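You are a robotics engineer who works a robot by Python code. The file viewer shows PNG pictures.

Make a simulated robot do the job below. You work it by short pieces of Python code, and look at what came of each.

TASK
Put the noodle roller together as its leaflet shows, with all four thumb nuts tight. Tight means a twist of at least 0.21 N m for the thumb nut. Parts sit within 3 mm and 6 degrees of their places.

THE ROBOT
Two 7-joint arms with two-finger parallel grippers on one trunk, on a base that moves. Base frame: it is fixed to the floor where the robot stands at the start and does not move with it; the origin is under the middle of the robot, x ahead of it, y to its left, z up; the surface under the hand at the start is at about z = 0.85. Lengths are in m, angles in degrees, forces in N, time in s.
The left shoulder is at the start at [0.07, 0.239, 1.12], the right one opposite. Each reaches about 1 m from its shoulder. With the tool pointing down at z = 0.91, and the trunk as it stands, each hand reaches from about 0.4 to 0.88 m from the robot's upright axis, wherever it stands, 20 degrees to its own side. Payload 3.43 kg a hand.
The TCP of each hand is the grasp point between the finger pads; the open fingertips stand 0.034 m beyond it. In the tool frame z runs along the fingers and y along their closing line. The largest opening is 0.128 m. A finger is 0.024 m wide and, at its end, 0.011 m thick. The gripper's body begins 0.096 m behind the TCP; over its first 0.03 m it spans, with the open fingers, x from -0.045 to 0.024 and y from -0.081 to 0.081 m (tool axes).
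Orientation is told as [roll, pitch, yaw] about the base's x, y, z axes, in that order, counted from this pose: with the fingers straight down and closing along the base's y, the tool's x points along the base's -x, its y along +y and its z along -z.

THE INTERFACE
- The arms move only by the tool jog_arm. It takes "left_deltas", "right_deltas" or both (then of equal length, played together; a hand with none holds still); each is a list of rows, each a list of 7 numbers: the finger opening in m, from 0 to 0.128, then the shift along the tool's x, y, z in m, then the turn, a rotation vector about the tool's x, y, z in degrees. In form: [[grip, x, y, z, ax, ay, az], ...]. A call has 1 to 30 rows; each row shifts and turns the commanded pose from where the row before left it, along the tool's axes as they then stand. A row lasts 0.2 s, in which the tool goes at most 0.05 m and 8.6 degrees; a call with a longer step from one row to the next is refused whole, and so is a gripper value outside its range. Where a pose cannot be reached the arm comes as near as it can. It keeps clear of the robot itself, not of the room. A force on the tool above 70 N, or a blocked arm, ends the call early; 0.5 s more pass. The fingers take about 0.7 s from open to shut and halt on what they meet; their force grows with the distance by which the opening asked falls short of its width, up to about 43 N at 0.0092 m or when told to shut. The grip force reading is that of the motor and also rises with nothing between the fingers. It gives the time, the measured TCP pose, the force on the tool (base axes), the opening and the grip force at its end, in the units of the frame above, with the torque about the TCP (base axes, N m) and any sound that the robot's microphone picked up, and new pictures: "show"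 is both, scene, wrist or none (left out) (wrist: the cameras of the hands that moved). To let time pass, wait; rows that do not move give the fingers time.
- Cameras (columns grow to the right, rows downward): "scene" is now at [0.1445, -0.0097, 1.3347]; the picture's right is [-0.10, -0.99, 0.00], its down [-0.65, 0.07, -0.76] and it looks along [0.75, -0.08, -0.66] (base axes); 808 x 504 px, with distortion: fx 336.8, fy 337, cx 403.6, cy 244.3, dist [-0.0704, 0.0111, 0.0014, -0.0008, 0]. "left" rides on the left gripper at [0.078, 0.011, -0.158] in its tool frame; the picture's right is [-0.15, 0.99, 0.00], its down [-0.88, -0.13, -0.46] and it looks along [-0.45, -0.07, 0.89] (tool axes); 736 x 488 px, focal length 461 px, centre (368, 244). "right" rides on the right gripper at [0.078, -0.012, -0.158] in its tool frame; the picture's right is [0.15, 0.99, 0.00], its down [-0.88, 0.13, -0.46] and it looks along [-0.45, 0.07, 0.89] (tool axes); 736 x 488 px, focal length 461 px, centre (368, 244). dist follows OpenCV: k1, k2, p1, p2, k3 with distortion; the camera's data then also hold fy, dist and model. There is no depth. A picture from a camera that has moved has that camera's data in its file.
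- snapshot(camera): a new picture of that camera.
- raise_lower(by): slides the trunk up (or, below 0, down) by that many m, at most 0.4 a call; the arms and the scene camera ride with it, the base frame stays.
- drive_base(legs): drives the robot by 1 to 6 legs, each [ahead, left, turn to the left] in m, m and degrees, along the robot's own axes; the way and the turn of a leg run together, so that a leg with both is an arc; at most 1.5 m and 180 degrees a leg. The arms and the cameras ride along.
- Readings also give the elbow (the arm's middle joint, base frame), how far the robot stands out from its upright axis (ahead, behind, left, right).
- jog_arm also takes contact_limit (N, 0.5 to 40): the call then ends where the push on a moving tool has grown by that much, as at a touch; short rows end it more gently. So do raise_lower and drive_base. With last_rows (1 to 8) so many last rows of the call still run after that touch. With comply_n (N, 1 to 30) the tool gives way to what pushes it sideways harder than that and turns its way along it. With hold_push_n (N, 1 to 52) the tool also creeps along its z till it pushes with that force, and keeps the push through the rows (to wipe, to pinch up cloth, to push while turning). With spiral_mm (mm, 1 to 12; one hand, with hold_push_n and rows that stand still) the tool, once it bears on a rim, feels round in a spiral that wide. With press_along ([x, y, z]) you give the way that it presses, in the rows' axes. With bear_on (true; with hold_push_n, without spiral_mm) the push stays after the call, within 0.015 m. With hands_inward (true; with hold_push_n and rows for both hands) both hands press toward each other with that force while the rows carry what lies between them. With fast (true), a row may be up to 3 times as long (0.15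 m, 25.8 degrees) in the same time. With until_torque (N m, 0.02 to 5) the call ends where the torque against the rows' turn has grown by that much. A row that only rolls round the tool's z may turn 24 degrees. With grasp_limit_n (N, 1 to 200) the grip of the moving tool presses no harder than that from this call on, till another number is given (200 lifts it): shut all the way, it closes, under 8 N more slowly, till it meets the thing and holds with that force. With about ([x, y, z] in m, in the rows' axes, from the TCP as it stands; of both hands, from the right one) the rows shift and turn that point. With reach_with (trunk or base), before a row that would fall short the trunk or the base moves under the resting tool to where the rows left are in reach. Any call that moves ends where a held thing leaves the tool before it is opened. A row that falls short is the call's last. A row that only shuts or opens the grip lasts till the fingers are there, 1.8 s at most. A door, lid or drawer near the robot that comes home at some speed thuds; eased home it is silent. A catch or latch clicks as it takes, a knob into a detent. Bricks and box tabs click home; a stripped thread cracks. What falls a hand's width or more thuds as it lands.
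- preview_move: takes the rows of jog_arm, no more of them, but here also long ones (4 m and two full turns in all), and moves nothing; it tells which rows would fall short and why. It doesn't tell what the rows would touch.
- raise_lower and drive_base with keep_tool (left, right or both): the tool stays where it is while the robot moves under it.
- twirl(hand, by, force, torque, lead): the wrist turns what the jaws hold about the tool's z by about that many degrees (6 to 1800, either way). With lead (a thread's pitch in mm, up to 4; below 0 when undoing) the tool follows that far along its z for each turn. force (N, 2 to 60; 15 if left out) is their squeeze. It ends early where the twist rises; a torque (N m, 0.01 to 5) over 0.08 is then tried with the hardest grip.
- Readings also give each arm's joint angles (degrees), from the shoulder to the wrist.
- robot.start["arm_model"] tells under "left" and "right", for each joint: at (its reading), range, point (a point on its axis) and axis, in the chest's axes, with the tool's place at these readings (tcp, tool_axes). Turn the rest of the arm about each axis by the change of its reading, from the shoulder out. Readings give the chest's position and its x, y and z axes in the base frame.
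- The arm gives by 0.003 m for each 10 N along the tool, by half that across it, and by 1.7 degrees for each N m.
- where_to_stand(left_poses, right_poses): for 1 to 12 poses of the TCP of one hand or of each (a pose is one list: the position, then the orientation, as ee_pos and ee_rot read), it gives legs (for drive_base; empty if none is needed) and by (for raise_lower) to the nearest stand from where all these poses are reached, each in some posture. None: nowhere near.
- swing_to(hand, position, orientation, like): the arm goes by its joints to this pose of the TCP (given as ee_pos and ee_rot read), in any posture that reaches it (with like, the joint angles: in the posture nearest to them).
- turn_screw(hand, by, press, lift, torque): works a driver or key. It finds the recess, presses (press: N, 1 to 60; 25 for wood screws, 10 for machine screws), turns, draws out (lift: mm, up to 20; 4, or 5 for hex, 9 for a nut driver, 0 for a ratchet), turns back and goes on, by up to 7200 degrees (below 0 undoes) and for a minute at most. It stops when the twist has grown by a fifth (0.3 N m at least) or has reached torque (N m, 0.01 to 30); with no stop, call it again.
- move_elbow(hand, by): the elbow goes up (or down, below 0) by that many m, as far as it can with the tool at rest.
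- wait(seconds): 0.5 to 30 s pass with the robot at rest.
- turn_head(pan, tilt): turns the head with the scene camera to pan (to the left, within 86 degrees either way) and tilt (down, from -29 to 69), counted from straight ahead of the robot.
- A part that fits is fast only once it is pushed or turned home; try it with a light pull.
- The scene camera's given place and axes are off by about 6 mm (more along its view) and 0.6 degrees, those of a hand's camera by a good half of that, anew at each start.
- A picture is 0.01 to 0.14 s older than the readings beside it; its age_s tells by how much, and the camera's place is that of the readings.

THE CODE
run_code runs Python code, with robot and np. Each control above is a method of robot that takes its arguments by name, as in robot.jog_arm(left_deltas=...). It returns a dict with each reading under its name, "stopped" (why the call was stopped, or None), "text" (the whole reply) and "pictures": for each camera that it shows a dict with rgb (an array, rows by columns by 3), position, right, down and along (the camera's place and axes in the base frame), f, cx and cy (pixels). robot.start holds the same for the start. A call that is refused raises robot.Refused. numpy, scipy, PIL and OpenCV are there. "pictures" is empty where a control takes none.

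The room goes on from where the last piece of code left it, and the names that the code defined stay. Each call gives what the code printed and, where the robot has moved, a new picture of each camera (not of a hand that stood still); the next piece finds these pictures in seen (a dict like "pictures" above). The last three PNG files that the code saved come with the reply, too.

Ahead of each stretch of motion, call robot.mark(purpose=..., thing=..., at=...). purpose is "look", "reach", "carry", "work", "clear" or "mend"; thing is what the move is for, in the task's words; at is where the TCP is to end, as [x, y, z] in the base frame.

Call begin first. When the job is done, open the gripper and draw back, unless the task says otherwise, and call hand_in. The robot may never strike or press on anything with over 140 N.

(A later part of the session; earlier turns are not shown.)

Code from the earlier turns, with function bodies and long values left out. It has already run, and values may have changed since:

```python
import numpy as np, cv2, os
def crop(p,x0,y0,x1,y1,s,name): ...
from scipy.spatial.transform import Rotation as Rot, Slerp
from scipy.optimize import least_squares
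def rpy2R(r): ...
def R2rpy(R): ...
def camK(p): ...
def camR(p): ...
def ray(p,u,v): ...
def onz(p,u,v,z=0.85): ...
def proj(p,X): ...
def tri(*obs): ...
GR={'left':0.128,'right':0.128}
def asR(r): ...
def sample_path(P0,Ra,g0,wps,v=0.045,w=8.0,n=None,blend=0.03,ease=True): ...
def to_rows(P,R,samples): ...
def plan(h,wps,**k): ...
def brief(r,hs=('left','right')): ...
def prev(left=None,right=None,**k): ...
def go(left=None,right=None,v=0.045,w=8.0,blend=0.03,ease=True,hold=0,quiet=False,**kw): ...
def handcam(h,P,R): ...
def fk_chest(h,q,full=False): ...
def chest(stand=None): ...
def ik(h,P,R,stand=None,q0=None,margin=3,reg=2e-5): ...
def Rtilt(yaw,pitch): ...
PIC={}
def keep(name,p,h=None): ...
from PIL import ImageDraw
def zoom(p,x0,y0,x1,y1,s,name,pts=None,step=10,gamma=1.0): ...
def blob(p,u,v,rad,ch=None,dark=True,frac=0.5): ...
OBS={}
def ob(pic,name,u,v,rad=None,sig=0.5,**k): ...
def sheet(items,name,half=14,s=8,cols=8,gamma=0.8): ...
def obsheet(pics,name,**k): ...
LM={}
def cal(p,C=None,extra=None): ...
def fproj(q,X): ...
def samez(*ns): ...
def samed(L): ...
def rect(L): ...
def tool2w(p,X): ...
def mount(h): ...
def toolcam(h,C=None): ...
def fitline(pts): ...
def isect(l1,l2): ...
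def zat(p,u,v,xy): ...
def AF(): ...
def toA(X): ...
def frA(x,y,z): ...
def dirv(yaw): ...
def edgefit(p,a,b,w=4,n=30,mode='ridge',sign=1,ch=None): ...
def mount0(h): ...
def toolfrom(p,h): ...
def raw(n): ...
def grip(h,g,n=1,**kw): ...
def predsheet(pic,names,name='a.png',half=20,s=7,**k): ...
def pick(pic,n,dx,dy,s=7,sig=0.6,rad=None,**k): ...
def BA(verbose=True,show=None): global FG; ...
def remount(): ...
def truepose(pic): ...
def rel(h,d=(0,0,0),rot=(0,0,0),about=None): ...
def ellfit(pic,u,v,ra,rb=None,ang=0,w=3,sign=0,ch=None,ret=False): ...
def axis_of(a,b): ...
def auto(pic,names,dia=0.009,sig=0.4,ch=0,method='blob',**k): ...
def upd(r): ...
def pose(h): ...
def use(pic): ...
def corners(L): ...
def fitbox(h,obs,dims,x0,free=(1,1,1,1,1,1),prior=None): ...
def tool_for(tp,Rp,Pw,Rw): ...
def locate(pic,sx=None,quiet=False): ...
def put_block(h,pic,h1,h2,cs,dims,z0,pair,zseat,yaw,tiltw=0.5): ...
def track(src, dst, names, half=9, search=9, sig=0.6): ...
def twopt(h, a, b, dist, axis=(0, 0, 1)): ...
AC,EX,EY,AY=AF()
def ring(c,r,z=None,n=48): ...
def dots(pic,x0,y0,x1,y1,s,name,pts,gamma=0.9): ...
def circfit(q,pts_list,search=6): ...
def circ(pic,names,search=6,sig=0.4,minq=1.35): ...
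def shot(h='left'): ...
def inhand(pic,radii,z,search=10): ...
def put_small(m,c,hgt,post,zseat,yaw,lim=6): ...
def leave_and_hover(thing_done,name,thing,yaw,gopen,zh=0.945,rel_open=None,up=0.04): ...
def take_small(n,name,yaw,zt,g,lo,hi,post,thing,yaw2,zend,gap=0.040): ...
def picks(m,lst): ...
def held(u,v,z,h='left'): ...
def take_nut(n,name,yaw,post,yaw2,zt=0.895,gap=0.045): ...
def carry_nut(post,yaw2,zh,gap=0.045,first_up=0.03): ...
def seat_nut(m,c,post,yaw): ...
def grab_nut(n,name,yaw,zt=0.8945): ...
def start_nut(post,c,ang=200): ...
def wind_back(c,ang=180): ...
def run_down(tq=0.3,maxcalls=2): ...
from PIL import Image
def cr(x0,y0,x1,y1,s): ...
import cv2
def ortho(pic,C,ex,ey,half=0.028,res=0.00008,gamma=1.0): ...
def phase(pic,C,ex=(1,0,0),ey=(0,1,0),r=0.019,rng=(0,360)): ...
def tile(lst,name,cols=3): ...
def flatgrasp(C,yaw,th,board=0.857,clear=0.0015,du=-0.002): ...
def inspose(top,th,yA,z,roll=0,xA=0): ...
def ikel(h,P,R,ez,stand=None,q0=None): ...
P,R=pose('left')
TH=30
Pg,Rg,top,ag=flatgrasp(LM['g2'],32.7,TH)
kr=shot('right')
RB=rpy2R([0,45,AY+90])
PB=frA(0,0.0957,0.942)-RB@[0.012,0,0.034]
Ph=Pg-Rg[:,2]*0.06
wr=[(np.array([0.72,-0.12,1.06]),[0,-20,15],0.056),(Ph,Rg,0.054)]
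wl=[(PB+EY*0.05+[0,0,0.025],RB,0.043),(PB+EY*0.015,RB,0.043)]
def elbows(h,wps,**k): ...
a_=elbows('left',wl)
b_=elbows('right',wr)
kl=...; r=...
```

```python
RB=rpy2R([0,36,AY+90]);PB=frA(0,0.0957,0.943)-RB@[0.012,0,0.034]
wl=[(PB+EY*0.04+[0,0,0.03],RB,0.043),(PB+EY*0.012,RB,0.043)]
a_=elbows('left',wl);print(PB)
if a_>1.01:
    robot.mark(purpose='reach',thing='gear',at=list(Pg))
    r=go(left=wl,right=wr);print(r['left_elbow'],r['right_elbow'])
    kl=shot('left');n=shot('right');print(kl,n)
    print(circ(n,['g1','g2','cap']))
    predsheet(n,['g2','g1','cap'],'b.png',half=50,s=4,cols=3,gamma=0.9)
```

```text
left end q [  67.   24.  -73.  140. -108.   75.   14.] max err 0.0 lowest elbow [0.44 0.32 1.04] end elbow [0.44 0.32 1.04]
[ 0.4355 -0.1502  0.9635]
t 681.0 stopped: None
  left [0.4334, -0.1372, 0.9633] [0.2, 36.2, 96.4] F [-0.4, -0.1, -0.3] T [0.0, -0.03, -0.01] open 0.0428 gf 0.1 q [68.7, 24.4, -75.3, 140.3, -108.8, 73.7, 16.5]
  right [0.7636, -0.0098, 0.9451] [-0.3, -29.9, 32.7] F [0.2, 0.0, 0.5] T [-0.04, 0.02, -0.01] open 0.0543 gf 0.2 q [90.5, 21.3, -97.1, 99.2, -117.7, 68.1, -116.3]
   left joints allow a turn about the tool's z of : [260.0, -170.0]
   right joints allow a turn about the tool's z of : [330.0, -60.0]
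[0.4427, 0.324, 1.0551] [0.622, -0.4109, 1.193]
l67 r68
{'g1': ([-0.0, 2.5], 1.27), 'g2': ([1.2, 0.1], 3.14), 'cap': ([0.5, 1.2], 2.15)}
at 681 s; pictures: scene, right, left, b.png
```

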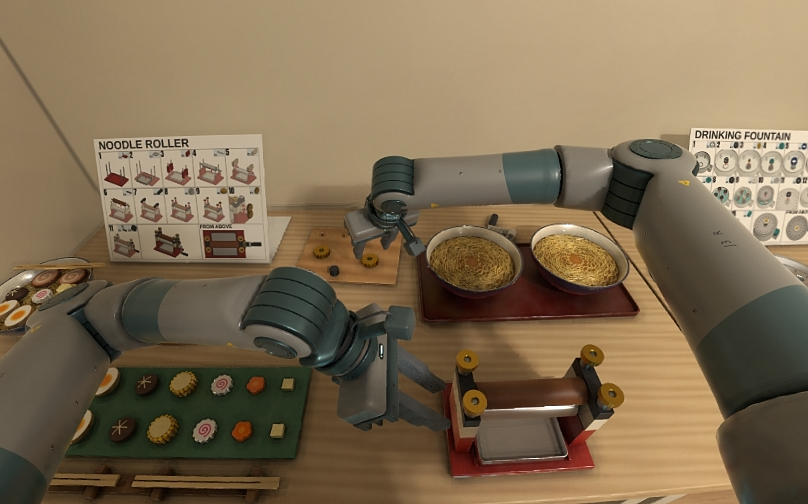

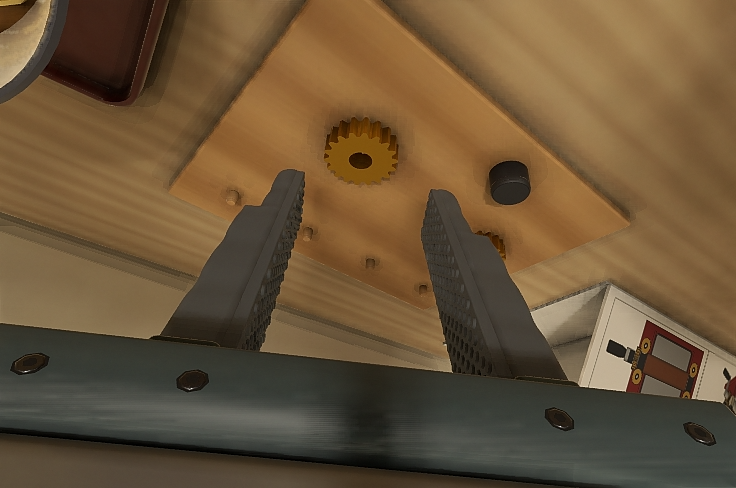

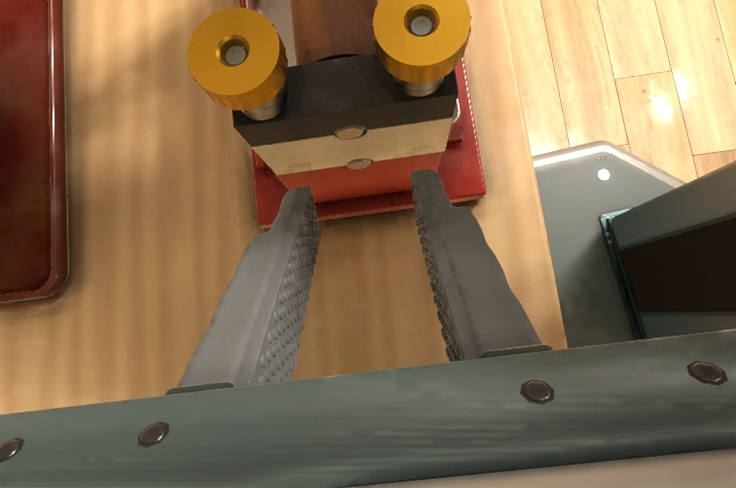

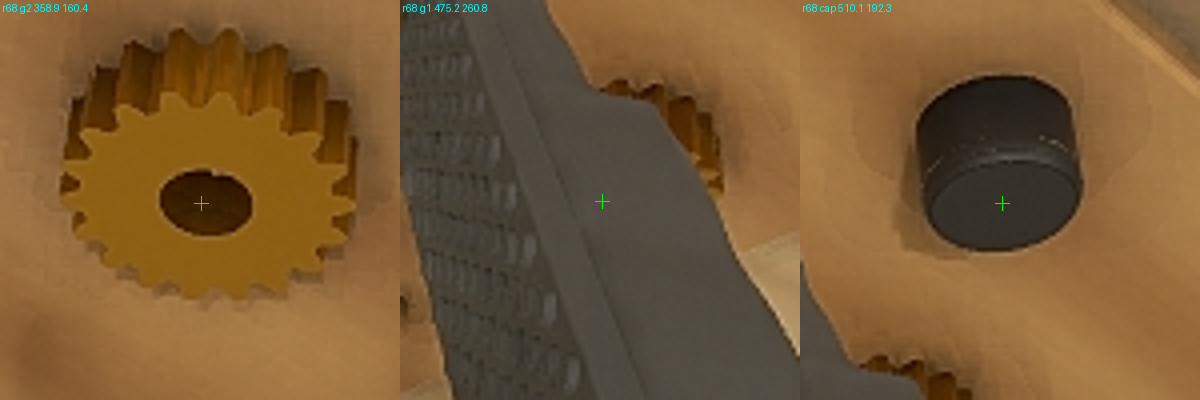

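```python
locate(n);use(n)
r=go(right=[(Pg,Rg,0.054)],v=0.02)
k=shot('right');print(k,Pg)
print(circ(k,['g2','cap']));locate(k);P,R=truepose(k);print('seen',P,R2rpy(R),'gear top in tool',(R.T@(LM['g2']-P)*1e3).round(1),'planned',(top*1e3).round(1),'tip z',(P+R@[0.012,0,0.034])[2])
zoom(k,270,130,460,270,6,'a.png',gamma=0.8)
```

```text
r68 extra [-0.2 -0.  -0.2] [ 0.03 -0.03 -0.24] {'g2': 0.3, 'cap': 0.3}
seen pose [ 0.7629 -0.0105  0.9441] [ -0.43 -29.83  33.05]
t 682.4 stopped: None
  right [0.7882, 0.0009, 0.8961] [0.4, -30.0, 32.4] F [0.4, 0.4, 0.0] T [-0.05, 0.01, -0.02] open 0.0543 gf 0.2 q [86.2, 19.2, -98.5, 91.8, -120.3, 63.2, -119.3]
   right joints allow a turn about the tool's z of : [330.0, -70.0]
r69 [0.789  0.0017 0.8939]
{'g2': ([3.2, 0.7], 3.32), 'cap': ([2.5, 2.1], 2.39)}
r69 extra [-0.6 -0.1 -0.2] [ 0.07 -0.16 -0.31] {'g2': 0.3, 'cap': 0.3}
seen [0.7883 0.0003 0.8952] [ -0.0298 -29.8642  32.8173] gear top in tool [ 4.4  0.8 27.7] planned [ 5.   0.  25.9] tip z 0.8597759090852964
at 682 s; pictures: scene, right, a.png
```

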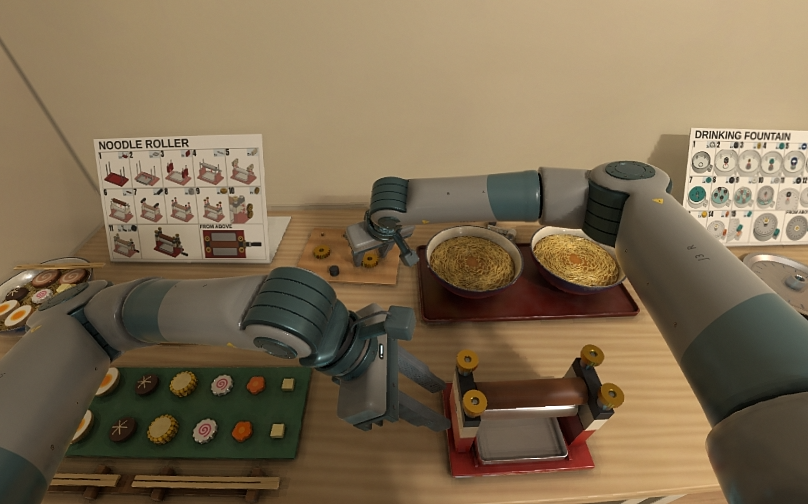

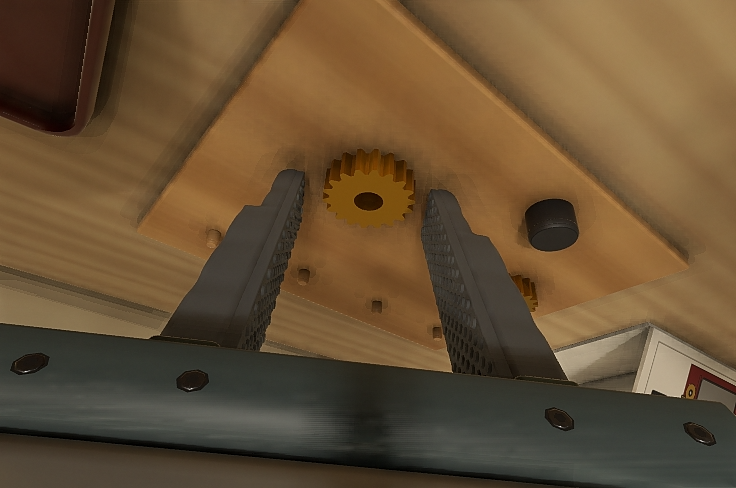

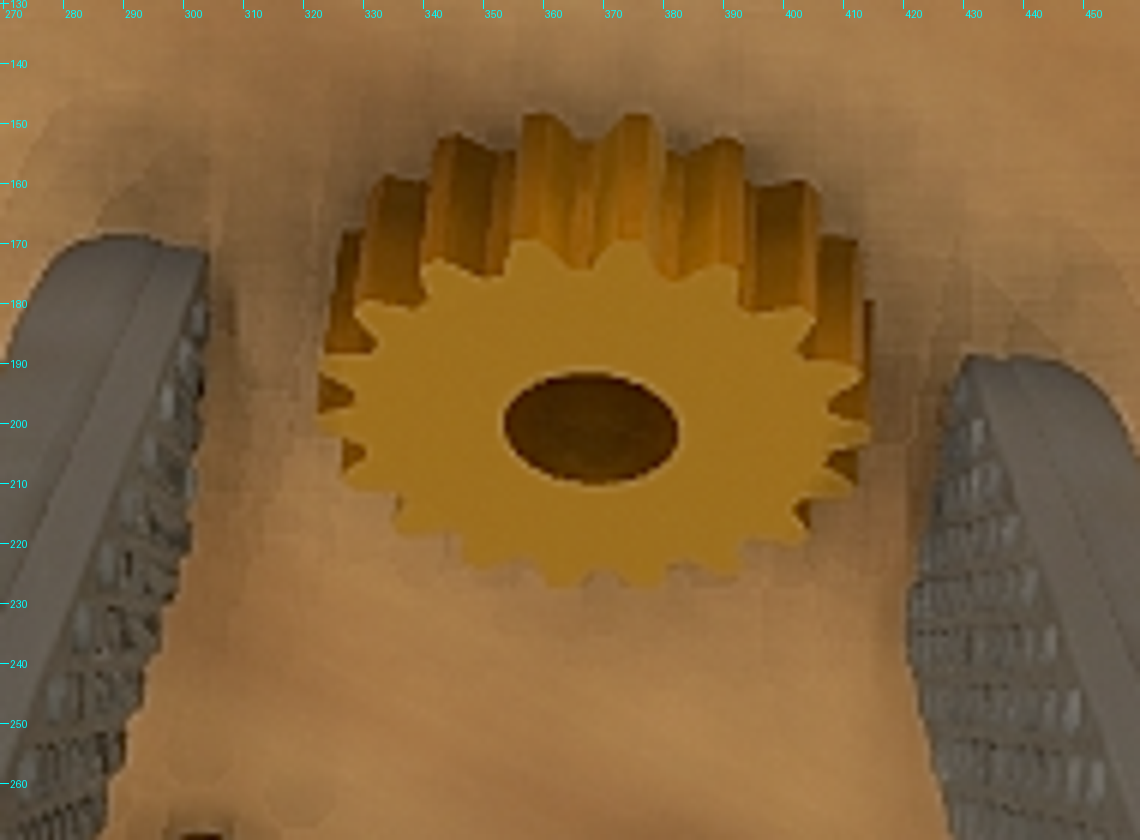

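```python
K69=k
d=ag*0.0015+np.array([0,0.0006,0])
r=upd(robot.jog_arm(right_deltas=[[0.048,*d,0,0,0],[0.028,0,0,0,0,0,0],[0.028,0,0,0,0,0,0]]));GR['right']=0.028;brief(r,['right'])
k=shot('right');zoom(k,270,130,460,270,6,'a.png',gamma=0.8)
from scipy.optimize import minimize
def gear_outline(rt=0.02025,rr=0.0174,wt=0.0009,wr=0.0023):
    seg=[]
    for i in range(18):
        Q=Rot.from_euler('z',20*i,degrees=True).as_matrix();Q2=Rot.from_euler('z',20*i+20,degrees=True).as_matrix()
        p=[Q@[rr*0.991,-wr,0],Q@[rt,-wt,0],Q@[rt,wt,0],Q@[rr*0.991,wr,0],Q2@[rr*0.991,-wr,0]]
        for j,ts in enumerate([(.25,.5,.75),(.35,.65),(.25,.5,.75),(.5,)]):
            for t in ts: seg.append((p[j]+t*(p[j+1]-p[j]),(p[j+1]-p[j])/np.linalg.norm(p[j+1]-p[j])))
    return np.array([s[0] for s in seg]),np.array([s[1] for s in seg])
def circle3(r,z=0,n=48,rng=(0,360)):
    t=np.radians(np.linspace(*rng,n,endpoint=False));return np.c_[r*np.cos(t),r*np.sin(t),np.full(n,z)],np.c_[-np.sin(t),np.cos(t),0*t]
def grads(rgb,s=0.7):
    lab=cv2.cvtColor(rgb,cv2.COLOR_RGB2LAB).astype(np.float32);lab=cv2.GaussianBlur(lab,(0,0),s)*np.float32([1,1.5,1.5])
    return cv2.Sobel(lab,cv2.CV_32F,1,0,ksize=3)/8,cv2.Sobel(lab,cv2.CV_32F,0,1,ksize=3)/8
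def edge_obs(q,G,X,T,w=2.5):
    uv=fproj(q,X);t=fproj(q,X+T*1e-4)-uv;t/=np.linalg.norm(t,axis=1)[:,None];nr=np.c_[t[:,1],-t[:,0]]
    s=np.arange(-w,w+.01,.1);U=(uv[:,None,:]+s[None,:,None]*nr[:,None,:]).astype(np.float32)
    g=np.linalg.norm(cv2.remap(G[0],U[...,0],U[...,1],cv2.INTER_CUBIC)*nr[:,None,0:1]+cv2.remap(G[1],U[...,0],U[...,1],cv2.INTER_CUBIC)*nr[:,None,1:2],axis=2)
    i=(g*np.exp(-0.5*(s/(1.5*w))**2)).argmax(1);mag=g[np.arange(len(i)),i];ok=(i>0)&(i<len(s)-1)&(mag>2.5)
    return uv+s[i][:,None]*nr,nr,ok*np.minimum(mag/8,1)
def fitmodel(q,model,P0,R0,sp=0.003,sr=(3,3,5),ws=(4,3,2,1.5),mask=None,name=None,sc=6):
    # pose of a rigid edge model in the frame of camera q
    X,T=model;G=grads(q['rgb']);x=np.zeros(6);sg=np.r_[np.ones(3)*sp,np.radians(sr)]
    PR=lambda x:(P0+x[:3],R0@Rot.from_rotvec(x[3:]).as_matrix())
    for w in ws:
        P,R=PR(x);o,nr,wt=edge_obs(q,G,P+X@R.T,T@R.T,w)
        if mask is not None: wt=wt*mask(fproj(q,P+X@R.T))
        def f(x):
            P,R=PR(x);return np.r_[((fproj(q,P+X@R.T)-o)*nr).sum(1)*wt/0.5,x/sg]
        s=least_squares(f,x,loss='cauchy',f_scale=1.2,x_scale=1e-3);x=s.x
    P,R=PR(x);res=s.fun[:-6][wt>0.3]*0.5;sd=np.sqrt(np.diag(np.linalg.inv(s.jac.T@s.jac)))
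    print('fit',(P*1e3).round(2),'dR',np.degrees(x[3:]).round(2),'med',np.median(np.abs(res)).round(2),'n',len(res),'/',len(X),'sd',(sd[:3]*1e3).round(2),np.degrees(sd[3:]).round(2))
    if name:
        uv=fproj(q,P+X@R.T);x0,y0=(uv.min(0)-15).astype(int);x1,y1=(uv.max(0)+15).astype(int)
        I=Image.fromarray((255*(q['rgb']/255.)**0.8).astype(np.uint8)).crop((x0,y0,x1,y1)).resize(((x1-x0)*sc,(y1-y0)*sc),Image.BICUBIC);d=ImageDraw.Draw(I)
        for (u,v),w_ in zip(uv,wt):
            a,b=(u-x0+.5)*sc,(v-y0+.5)*sc;d.ellipse([a-1,b-1,a+1,b+1],fill=(0,255,0) if w_>0.3 else (255,0,255))
        I.save(name)
    return P,R
def tcam(pic): q=toolcam(PIC[pic]['cam']);q['rgb']=PIC[pic]['rgb'];return q
def cat(*ms): return np.vstack([m[0] for m in ms]),np.vstack([m[1] for m in ms])
GEAR=cat(gear_outline(),circle3(0.00625))
t=np.radians(TH);RG0=np.array([[np.cos(t),0,-np.sin(t)],[0,1,0],ag]).T     # gear frame in the tool: z along the bore, into the gear
print('check on the board picture');Pa,Ra=fitmodel(tcam(K69),GEAR,np.array([4.4,.8,27.7])*1e-3,RG0,name='b.png')
for nm,g,ph in[('l56','g1',1.5),('l57','g1',1.5),('l37','g2',12.7),('l39','g2',12.7)]:
    print(nm,(LM[g]*1e3).round(1));fitmodel(cal(nm),GEAR,LM[g],Rot.from_euler('z',ph,degrees=True).as_matrix())
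```

```text
t 683.2 stopped: None
  right [0.7884, 0.0011, 0.8957] [0.4, -30.0, 32.4] F [-0.1, -0.6, 2.7] T [-0.03, 0.01, -0.02] open 0.0356 gf 34.0 q [86.2, 19.1, -98.5, 91.7, -120.3, 63.2, -119.3]
   left_mean force : [0.2, -0.24, 0.11]
   right_mean force : [0.17, -0.49, 2.5]
   right joints allow a turn about the tool's z of : [330.0, -70.0]
check on the board picture
fit [ 3.79  1.05 29.73] dR [ 0.35 -0.11  0.04] med 0.1 n 210 / 210 sd [0.16 0.04 0.42] [0.17 0.17 0.14]
l56 [817.1 128.4 869.1]
fit [817.19 128.52 867.99] dR [ 0.64 -1.31 -0.17] med 0.12 n 210 / 210 sd [0.04 0.05 0.41] [1.16 1.19 0.11]
l57 [817.1 128.4 869.1]
fit [815.83 128.85 868.21] dR [ 0.24 -1.4  -0.21] med 0.11 n 209 / 210 sd [0.03 0.04 0.26] [0.68 0.71 0.09]
l37 [796.3   6.3 869.1]
fit [796.77   7.08 867.48] dR [ 1.12 -0.77  0.07] med 0.12 n 210 / 210 sd [0.04 0.03 0.26] [0.76 0.74 0.1 ]
l39 [796.3   6.3 869.1]
fit [796.32   6.15 868.  ] dR [ 1.54 -0.79  0.12] med 0.19 n 209 / 210 sd [0.05 0.03 0.34] [0.98 0.94 0.11]
at 683 s; pictures: scene, right, a.png, b.png
```

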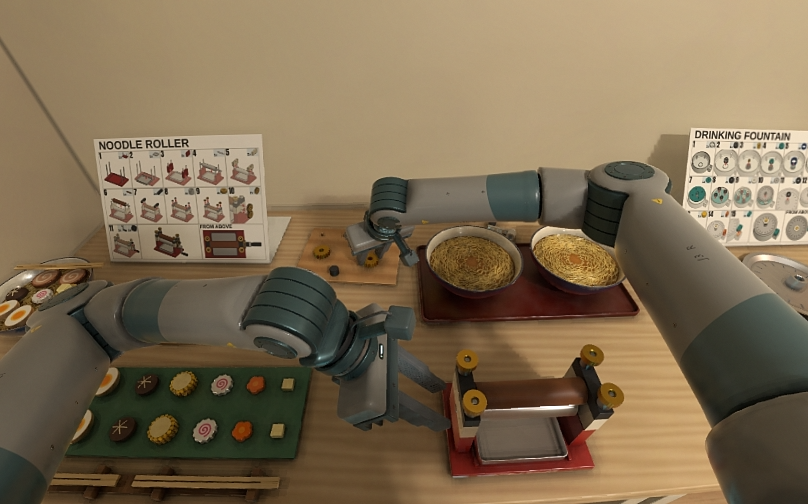

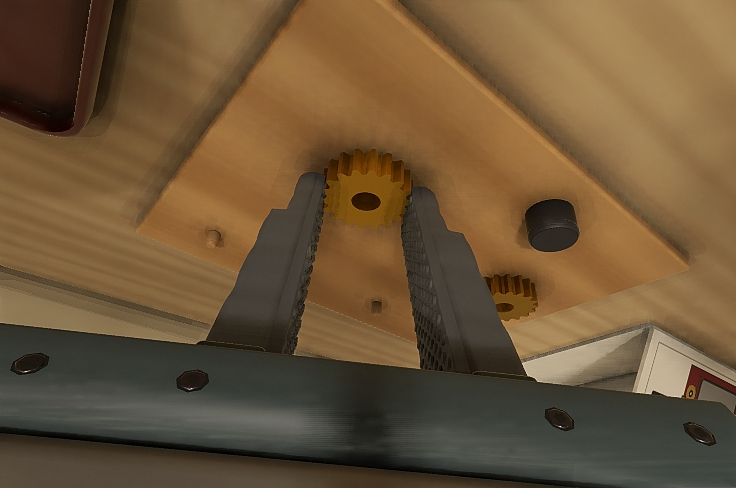

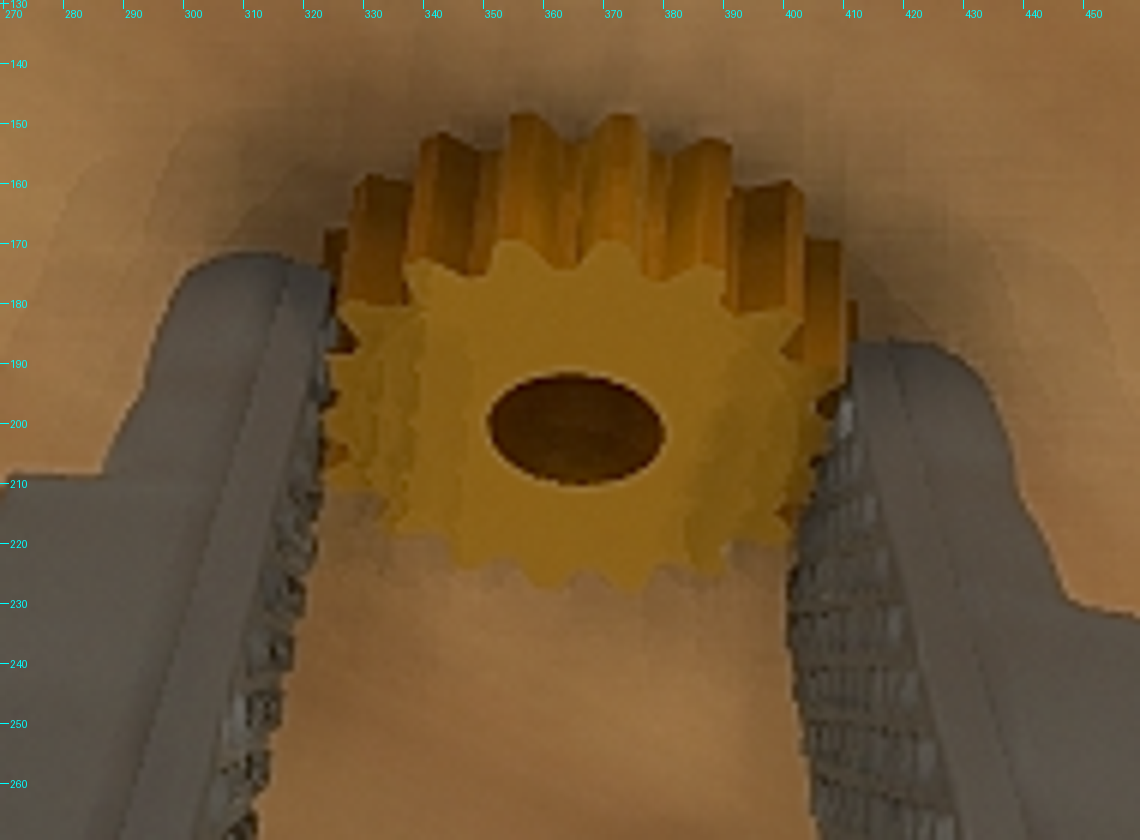

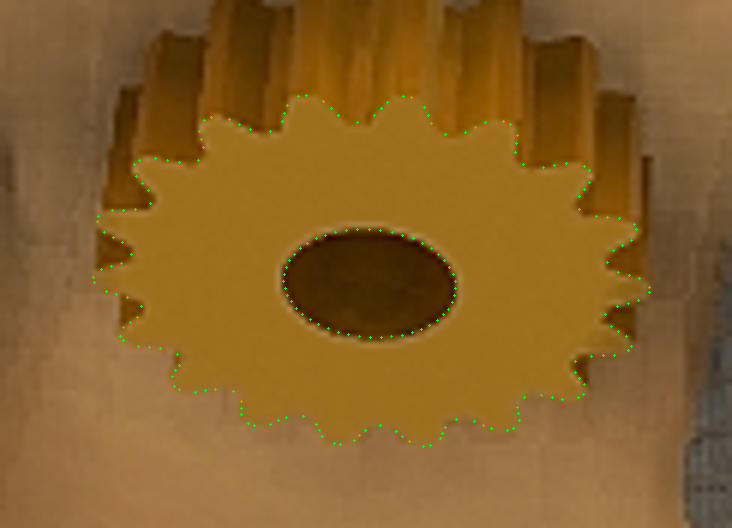

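```python
GEAR=(GEAR[0]*0.994,GEAR[1])
side=lambda uv:(np.abs(uv[:,0]-365)<36)*1.0
TG,RG=fitmodel(tcam(k),GEAR,np.array([4.2,0,28.5])*1e-3,RG0,mask=side)
def handpts(g,extra=()):
    p=[]
    for z,t in[(0.034,0.011),(0.01,0.014),(-0.03,0.02),(-0.07,0.024)]:
        for x in(-.012,.012):
            for s in(-1,1): p+=[[x,s*g/2,z,0],[x,s*(g/2+t),z,0]]
    for z in(-0.096,-0.145):
        for x in(-.045,-.01,.024):
            for y in(-.081,-.04,0,.04,.081): p.append([x,y,z,0])
    for z in(-0.11,-0.19):
        for y in(-.03,.03): p.append([-.078,y,z,0])
    p+=[[.078,-.012,-.158,.028],[.07,-.012,-.19,.02],[0,0,-.19,.05],[0,0,-.236,.068]]+list(extra)
    return np.array(p,float)
def dbox(p,lo,hi): d=np.maximum(np.maximum(lo-p,p-hi),0);ins=np.minimum(np.maximum(lo-p,p-hi).max(1),0);return np.linalg.norm(d,axis=1)+ins
def dcyl(p,c,r,zt): a=np.linalg.norm(p[:,:2]-c,axis=1)-r;b=p[:,2]-zt;return np.where((a>0)&(b>0),np.hypot(a,b),np.maximum(a,b))
BOWL=[(np.array([0.76,-0.21]),0.092,0.927),(np.array([0.78,-0.44]),0.092,0.927)]
def obst(p):
    A_=np.c_[(p-AC)@EX,(p-AC)@EY,p[:,2]]
    return dict(table=p[:,2]-0.85,wall=1.04-p[:,0],bowlL=dcyl(p,*BOWL[0]),bowlR=dcyl(p,*BOWL[1]),frame=np.minimum(np.minimum(dbox(A_,np.array([-.043,-.096,.85]),np.array([.043,.096,.99])),dbox(A_,np.array([-.043,-.101,.99]),np.array([.043,.101,1.011]))),dbox(A_,np.array([-.07,-.105,.85]),np.array([.07,.105,.863]))),
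      shafts=dbox(A_,np.array([-.006,-.132,.918]),np.array([.006,-.09,.968])),other=dbox(p,np.array([.36,-1.3,.8]),np.array([1.,-.69,.89])),tub=dcyl(p,np.array([0.55,-0.93]),0.12,0.95))
def clearance(h,wps,g=None,extra=(),skip=0,**k):
    P,R=pose(h);q=None;best={};err=0;qs=[]
    for i,(p,r_,gg) in enumerate(sample_path(P,R,GR[h],wps,**k)):
        q,e,el=ik(h,p,r_,None,q);err=max(err,e);qs.append(q)
        if i<skip: continue
        H=handpts(gg if g is None else g,extra);W=p+H[:,:3]@r_.T;wr_=p-0.236*r_[:,2]
        arm=np.array([el+(wr_-el)*t for t in np.linspace(0,1,6)]);W=np.vstack([W,arm]);rad=np.r_[H[:,3],np.linspace(.08,.05,6)]
        for nme,d in obst(W).items():
            d=d-rad;j=d.argmin()
            if nme not in best or d[j]<best[nme][0]: best[nme]=(round(float(d[j]),3),i,int(j))
    qs=np.array(qs);print(h,'rows',len(qs),'ik err',err,'end q',q,'elbow',el.round(2),'max step',np.abs(np.diff(qs,axis=0)).max(0) if len(qs)>1 else 0);print('  ',best)
def gearpose(TG,RG,yA,z,roll=0,xA=0):
    # tool pose that puts the held part's outer face centre on the shaft's axis, bore along it
    Rw=Rot.from_rotvec(np.radians(roll)*EY).as_matrix()@rpy2R([0,90,AY-90]);R=Rw@RG.T;return frA(xA,yA,z)-R@TG,R
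P,R=pose('right');Pp,Rp=gearpose(TG,RG,-0.180,0.924);print(Pp,R2rpy(Rp))
sl=Slerp([0,1],Rot.from_matrix([R,Rp]));print(np.degrees(Rot.from_matrix(R.T@Rp).magnitude()),[R2rpy(sl(t).as_matrix()).round(0) for t in(.25,.5,.75)])
wr=[(P+[0,0,0.04],R,0.024),(np.array([0.72,-0.12,1.03]),[0,-5,0]),(np.array([0.60,-0.42,1.04]),[0,30,-60]),(Pp-EY*0.03+[0,0,0.02],Rp),(Pp,Rp)]
clearance('right',wr,g=0.036,skip=1);prev(right=wr)
```

```text
fit [ 4.31 -0.15 27.73] dR [ 0.18 -0.14  0.23] med 0.09 n 147 / 210 sd [0.28 0.05 0.72] [0.27 0.24 0.15]
[ 0.4716 -0.4798  0.9341] [  0.4521  60.1409 -83.5362]
136.01548069125286 [array([ 19., -11.,   3.]), array([ 27.,  14., -19.]), array([ 25.,  39., -42.])]
right rows 22 ik err 0 end q [  87.  104. -112.  118.  -35.   61. -101.] elbow [ 0.2  -0.8   1.19] max step [3. 7. 6. 3. 6. 5. 7.]
   {'table': (0.057, 21, 1), 'wall': (0.222, 1, 1), 'bowlL': (0.037, 4, 5), 'bowlR': (0.104, 14, 3), 'frame': (0.062, 16, 5), 'shafts': (0.04, 21, 4), 'other': (0.071, 20, 62), 'tub': (0.094, 20, 69)}
every row is in reach
at 683 s; pictures: scene
```

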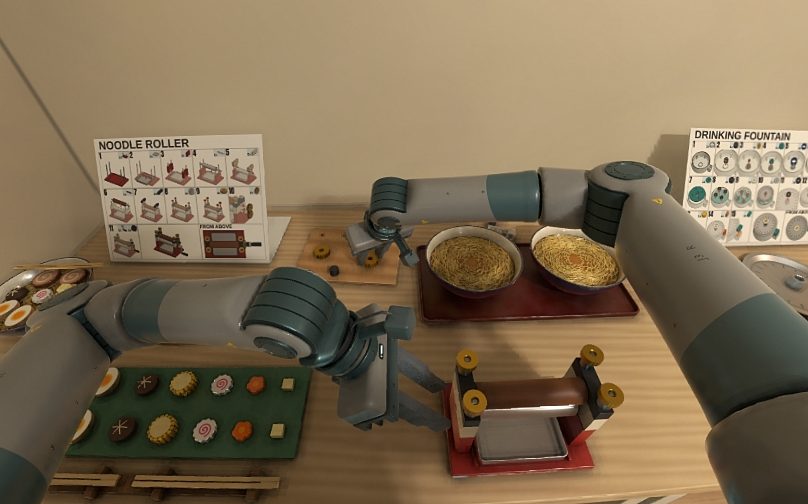

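```python
wr=[(P+[0,0,0.06],R,0.024),(np.array([0.72,-0.11,1.05]),[0,-5,0]),(np.array([0.60,-0.42,1.04]),[0,30,-60]),(Pp-EY*0.025+[0,0,0.012],Rp),(Pp,Rp)]
robot.mark(purpose='carry',thing='gear',at=list(gearpose(TG,RG,-0.110,0.924)[0]))
GR['right']=0.024
r=go(right=wr);print(r['right_elbow'])
m=shot('right');print(m)
TG1,RG1=fitmodel(tcam(m),GEAR,TG,RG,mask=side,name='a.png')
predsheet(m,['FR','NR','FL','NL','kFR','kNR',frA(0,-0.131,0.924),frA(0,-0.123,0.9617)],'b.png',half=14,s=11,cols=4,gamma=0.9)
```

```text
t 689.0 stopped: None
  right [0.4719, -0.4772, 0.9342] [0.9, 59.8, -83.2] F [0.4, -0.2, -0.8] T [-0.07, -0.02, 0.02] open 0.0355 gf 43.0 q [79.0, 104.0, -106.1, 118.9, -32.9, 59.0, -102.9]
   right joints allow a turn about the tool's z of : [360.0, -110.0]
[0.2107, -0.7974, 1.2017]
r71
fit [ 4.15 -0.14 28.39] dR [-0.04  0.11  0.05] med 0.1 n 144 / 210 sd [0.28 0.05 0.73] [0.26 0.22 0.14]
at 689 s; pictures: scene, right, a.png, b.png
```

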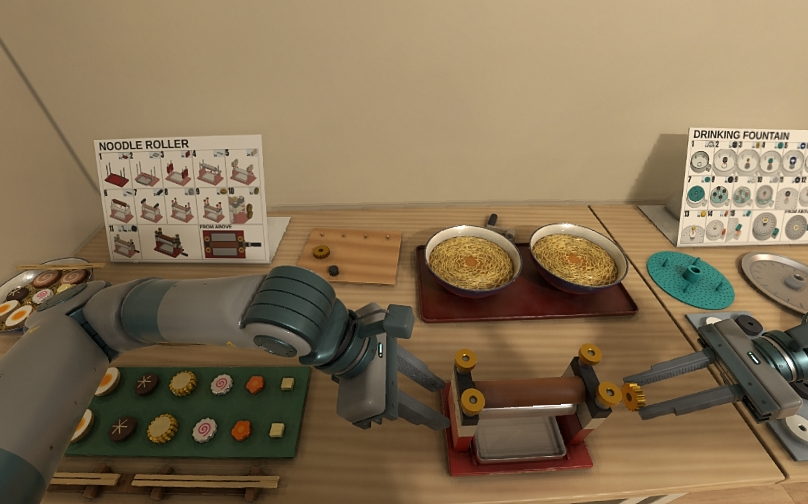

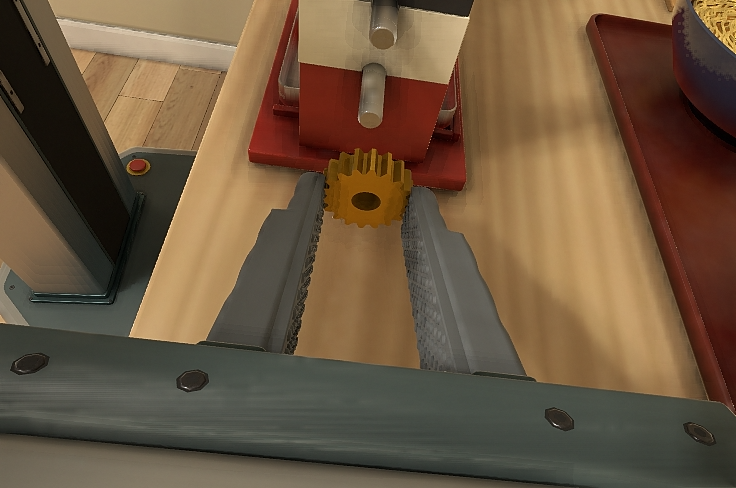

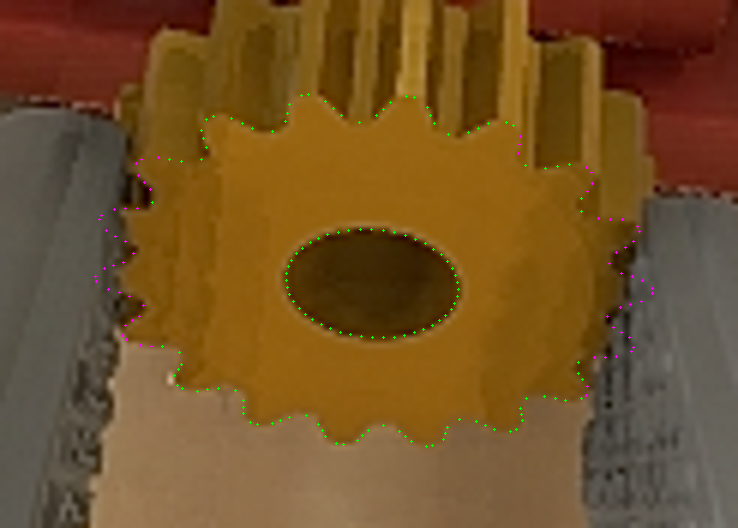

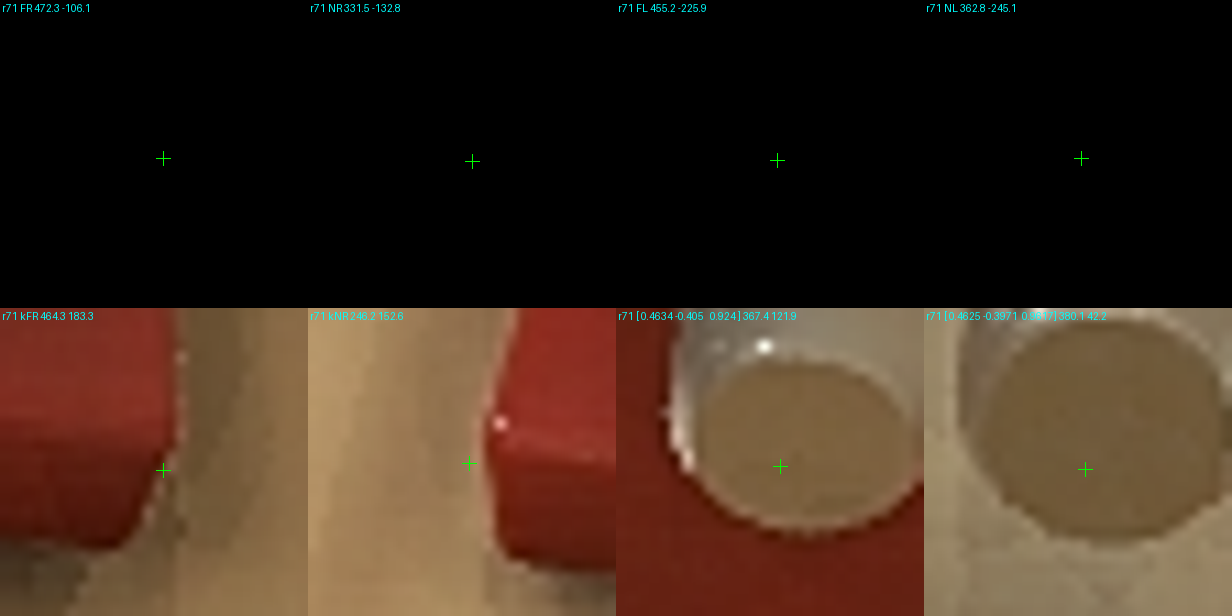

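```python
zoom(m,240,0,480,200,6,'a.png',gamma=0.8)
zoom('l67',220,40,500,235,5,'b.png',gamma=0.9)
```

```text
at 689 s; pictures: a.png, b.png
```

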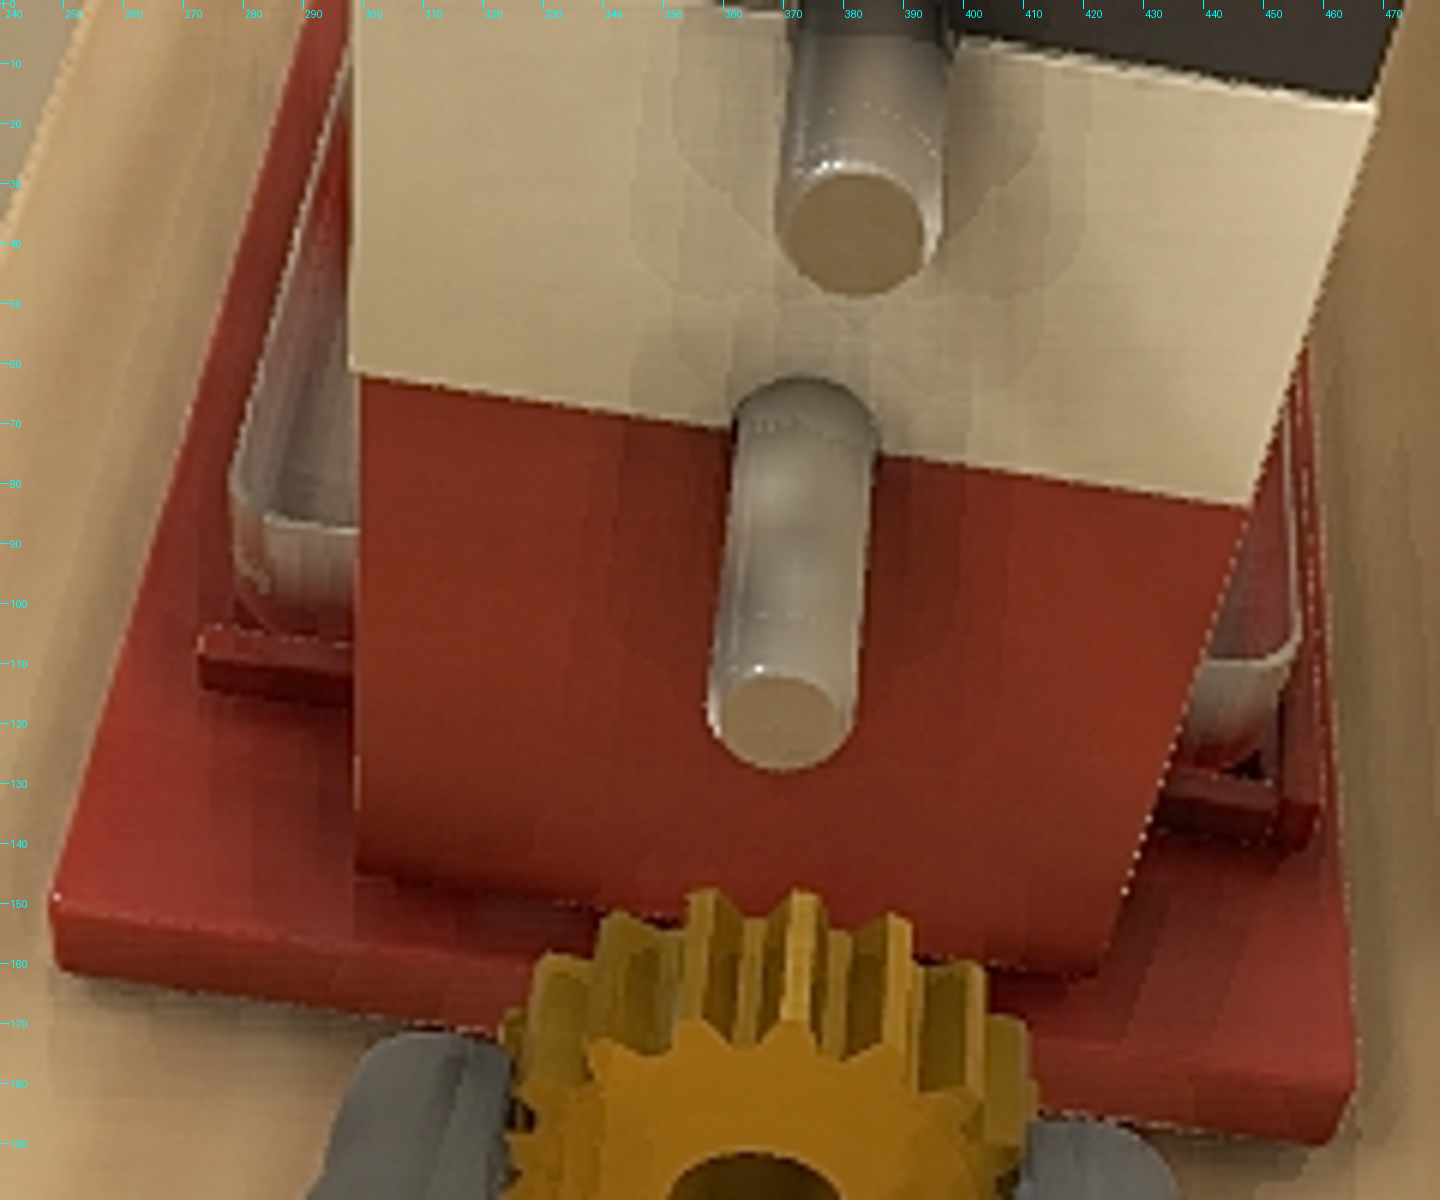

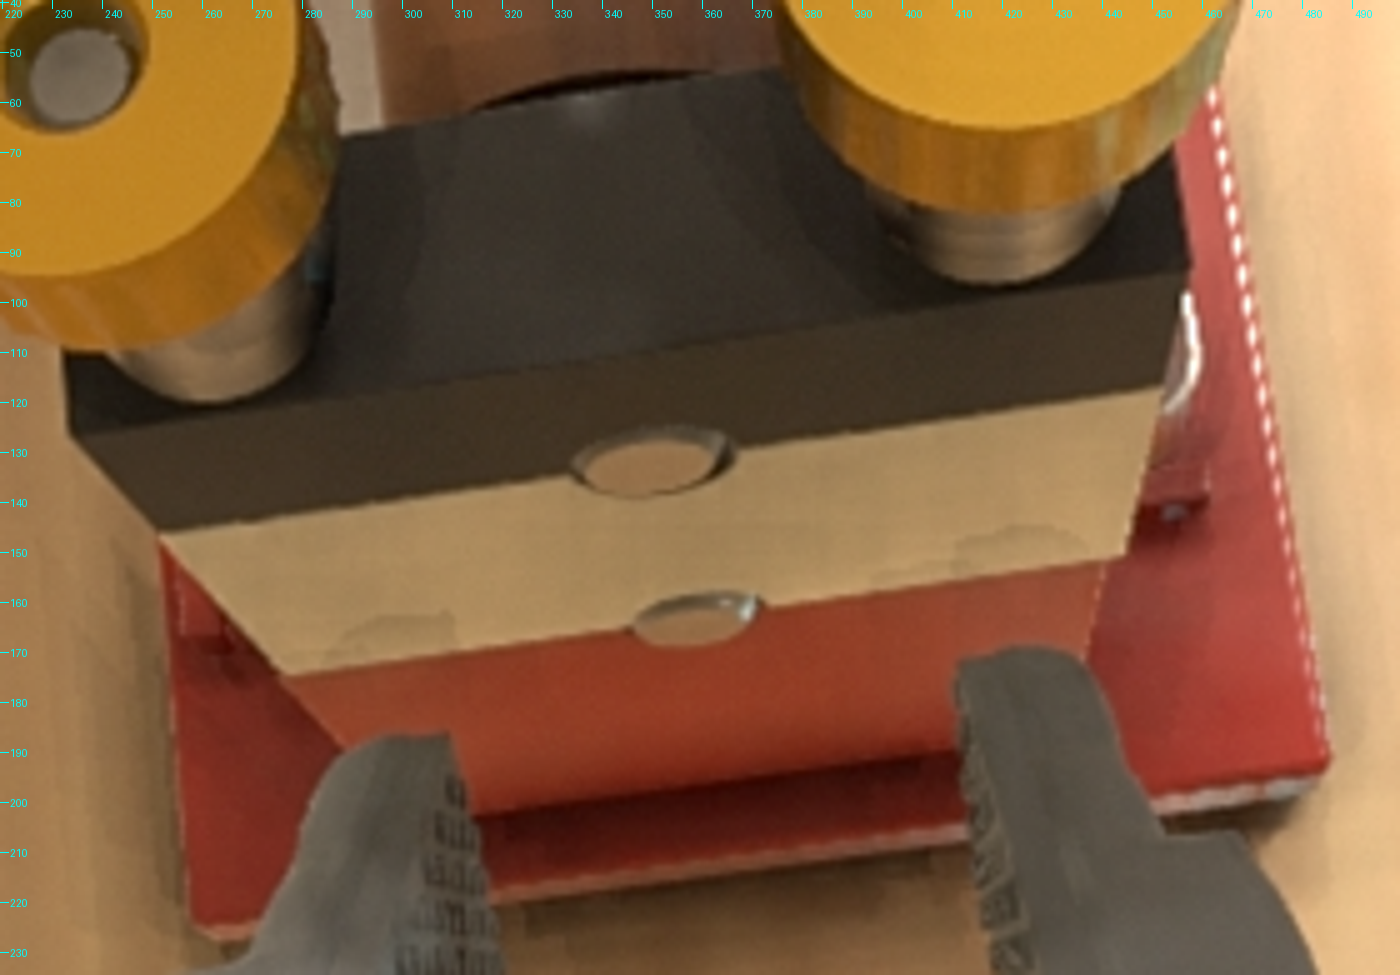

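```python
LM['cNb']=frA(-0.039,-0.0957,0.924);LM['cFb']=frA(0.039,-0.0957,0.924);LM['cNt']=frA(-0.039,-0.0957,0.962);LM['cFt']=frA(0.039,-0.0957,0.962)
for i,p in enumerate(['l22','l41','l46']):
    uv=fproj(cal(p),np.array([LM[n] for n in('cNb','cFb','cNt','cFt','kFR','kNR')]+[frA(0,-0.131,0.924)]));x0,y0=np.maximum(uv.min(0)-15,0).astype(int);x1,y1=(uv.max(0)+15).astype(int)
    zoom(p,x0,y0,x1,y1,6,'abc'[i]+'.png',gamma=0.9,pts=uv);print(p,[n for q,n in OBS if q==p],PIC[p].get('extra'))
```

```text
l22 [] None
l41 [] None
l46 [] None
at 689 s; pictures: a.png, b.png, c.png
```

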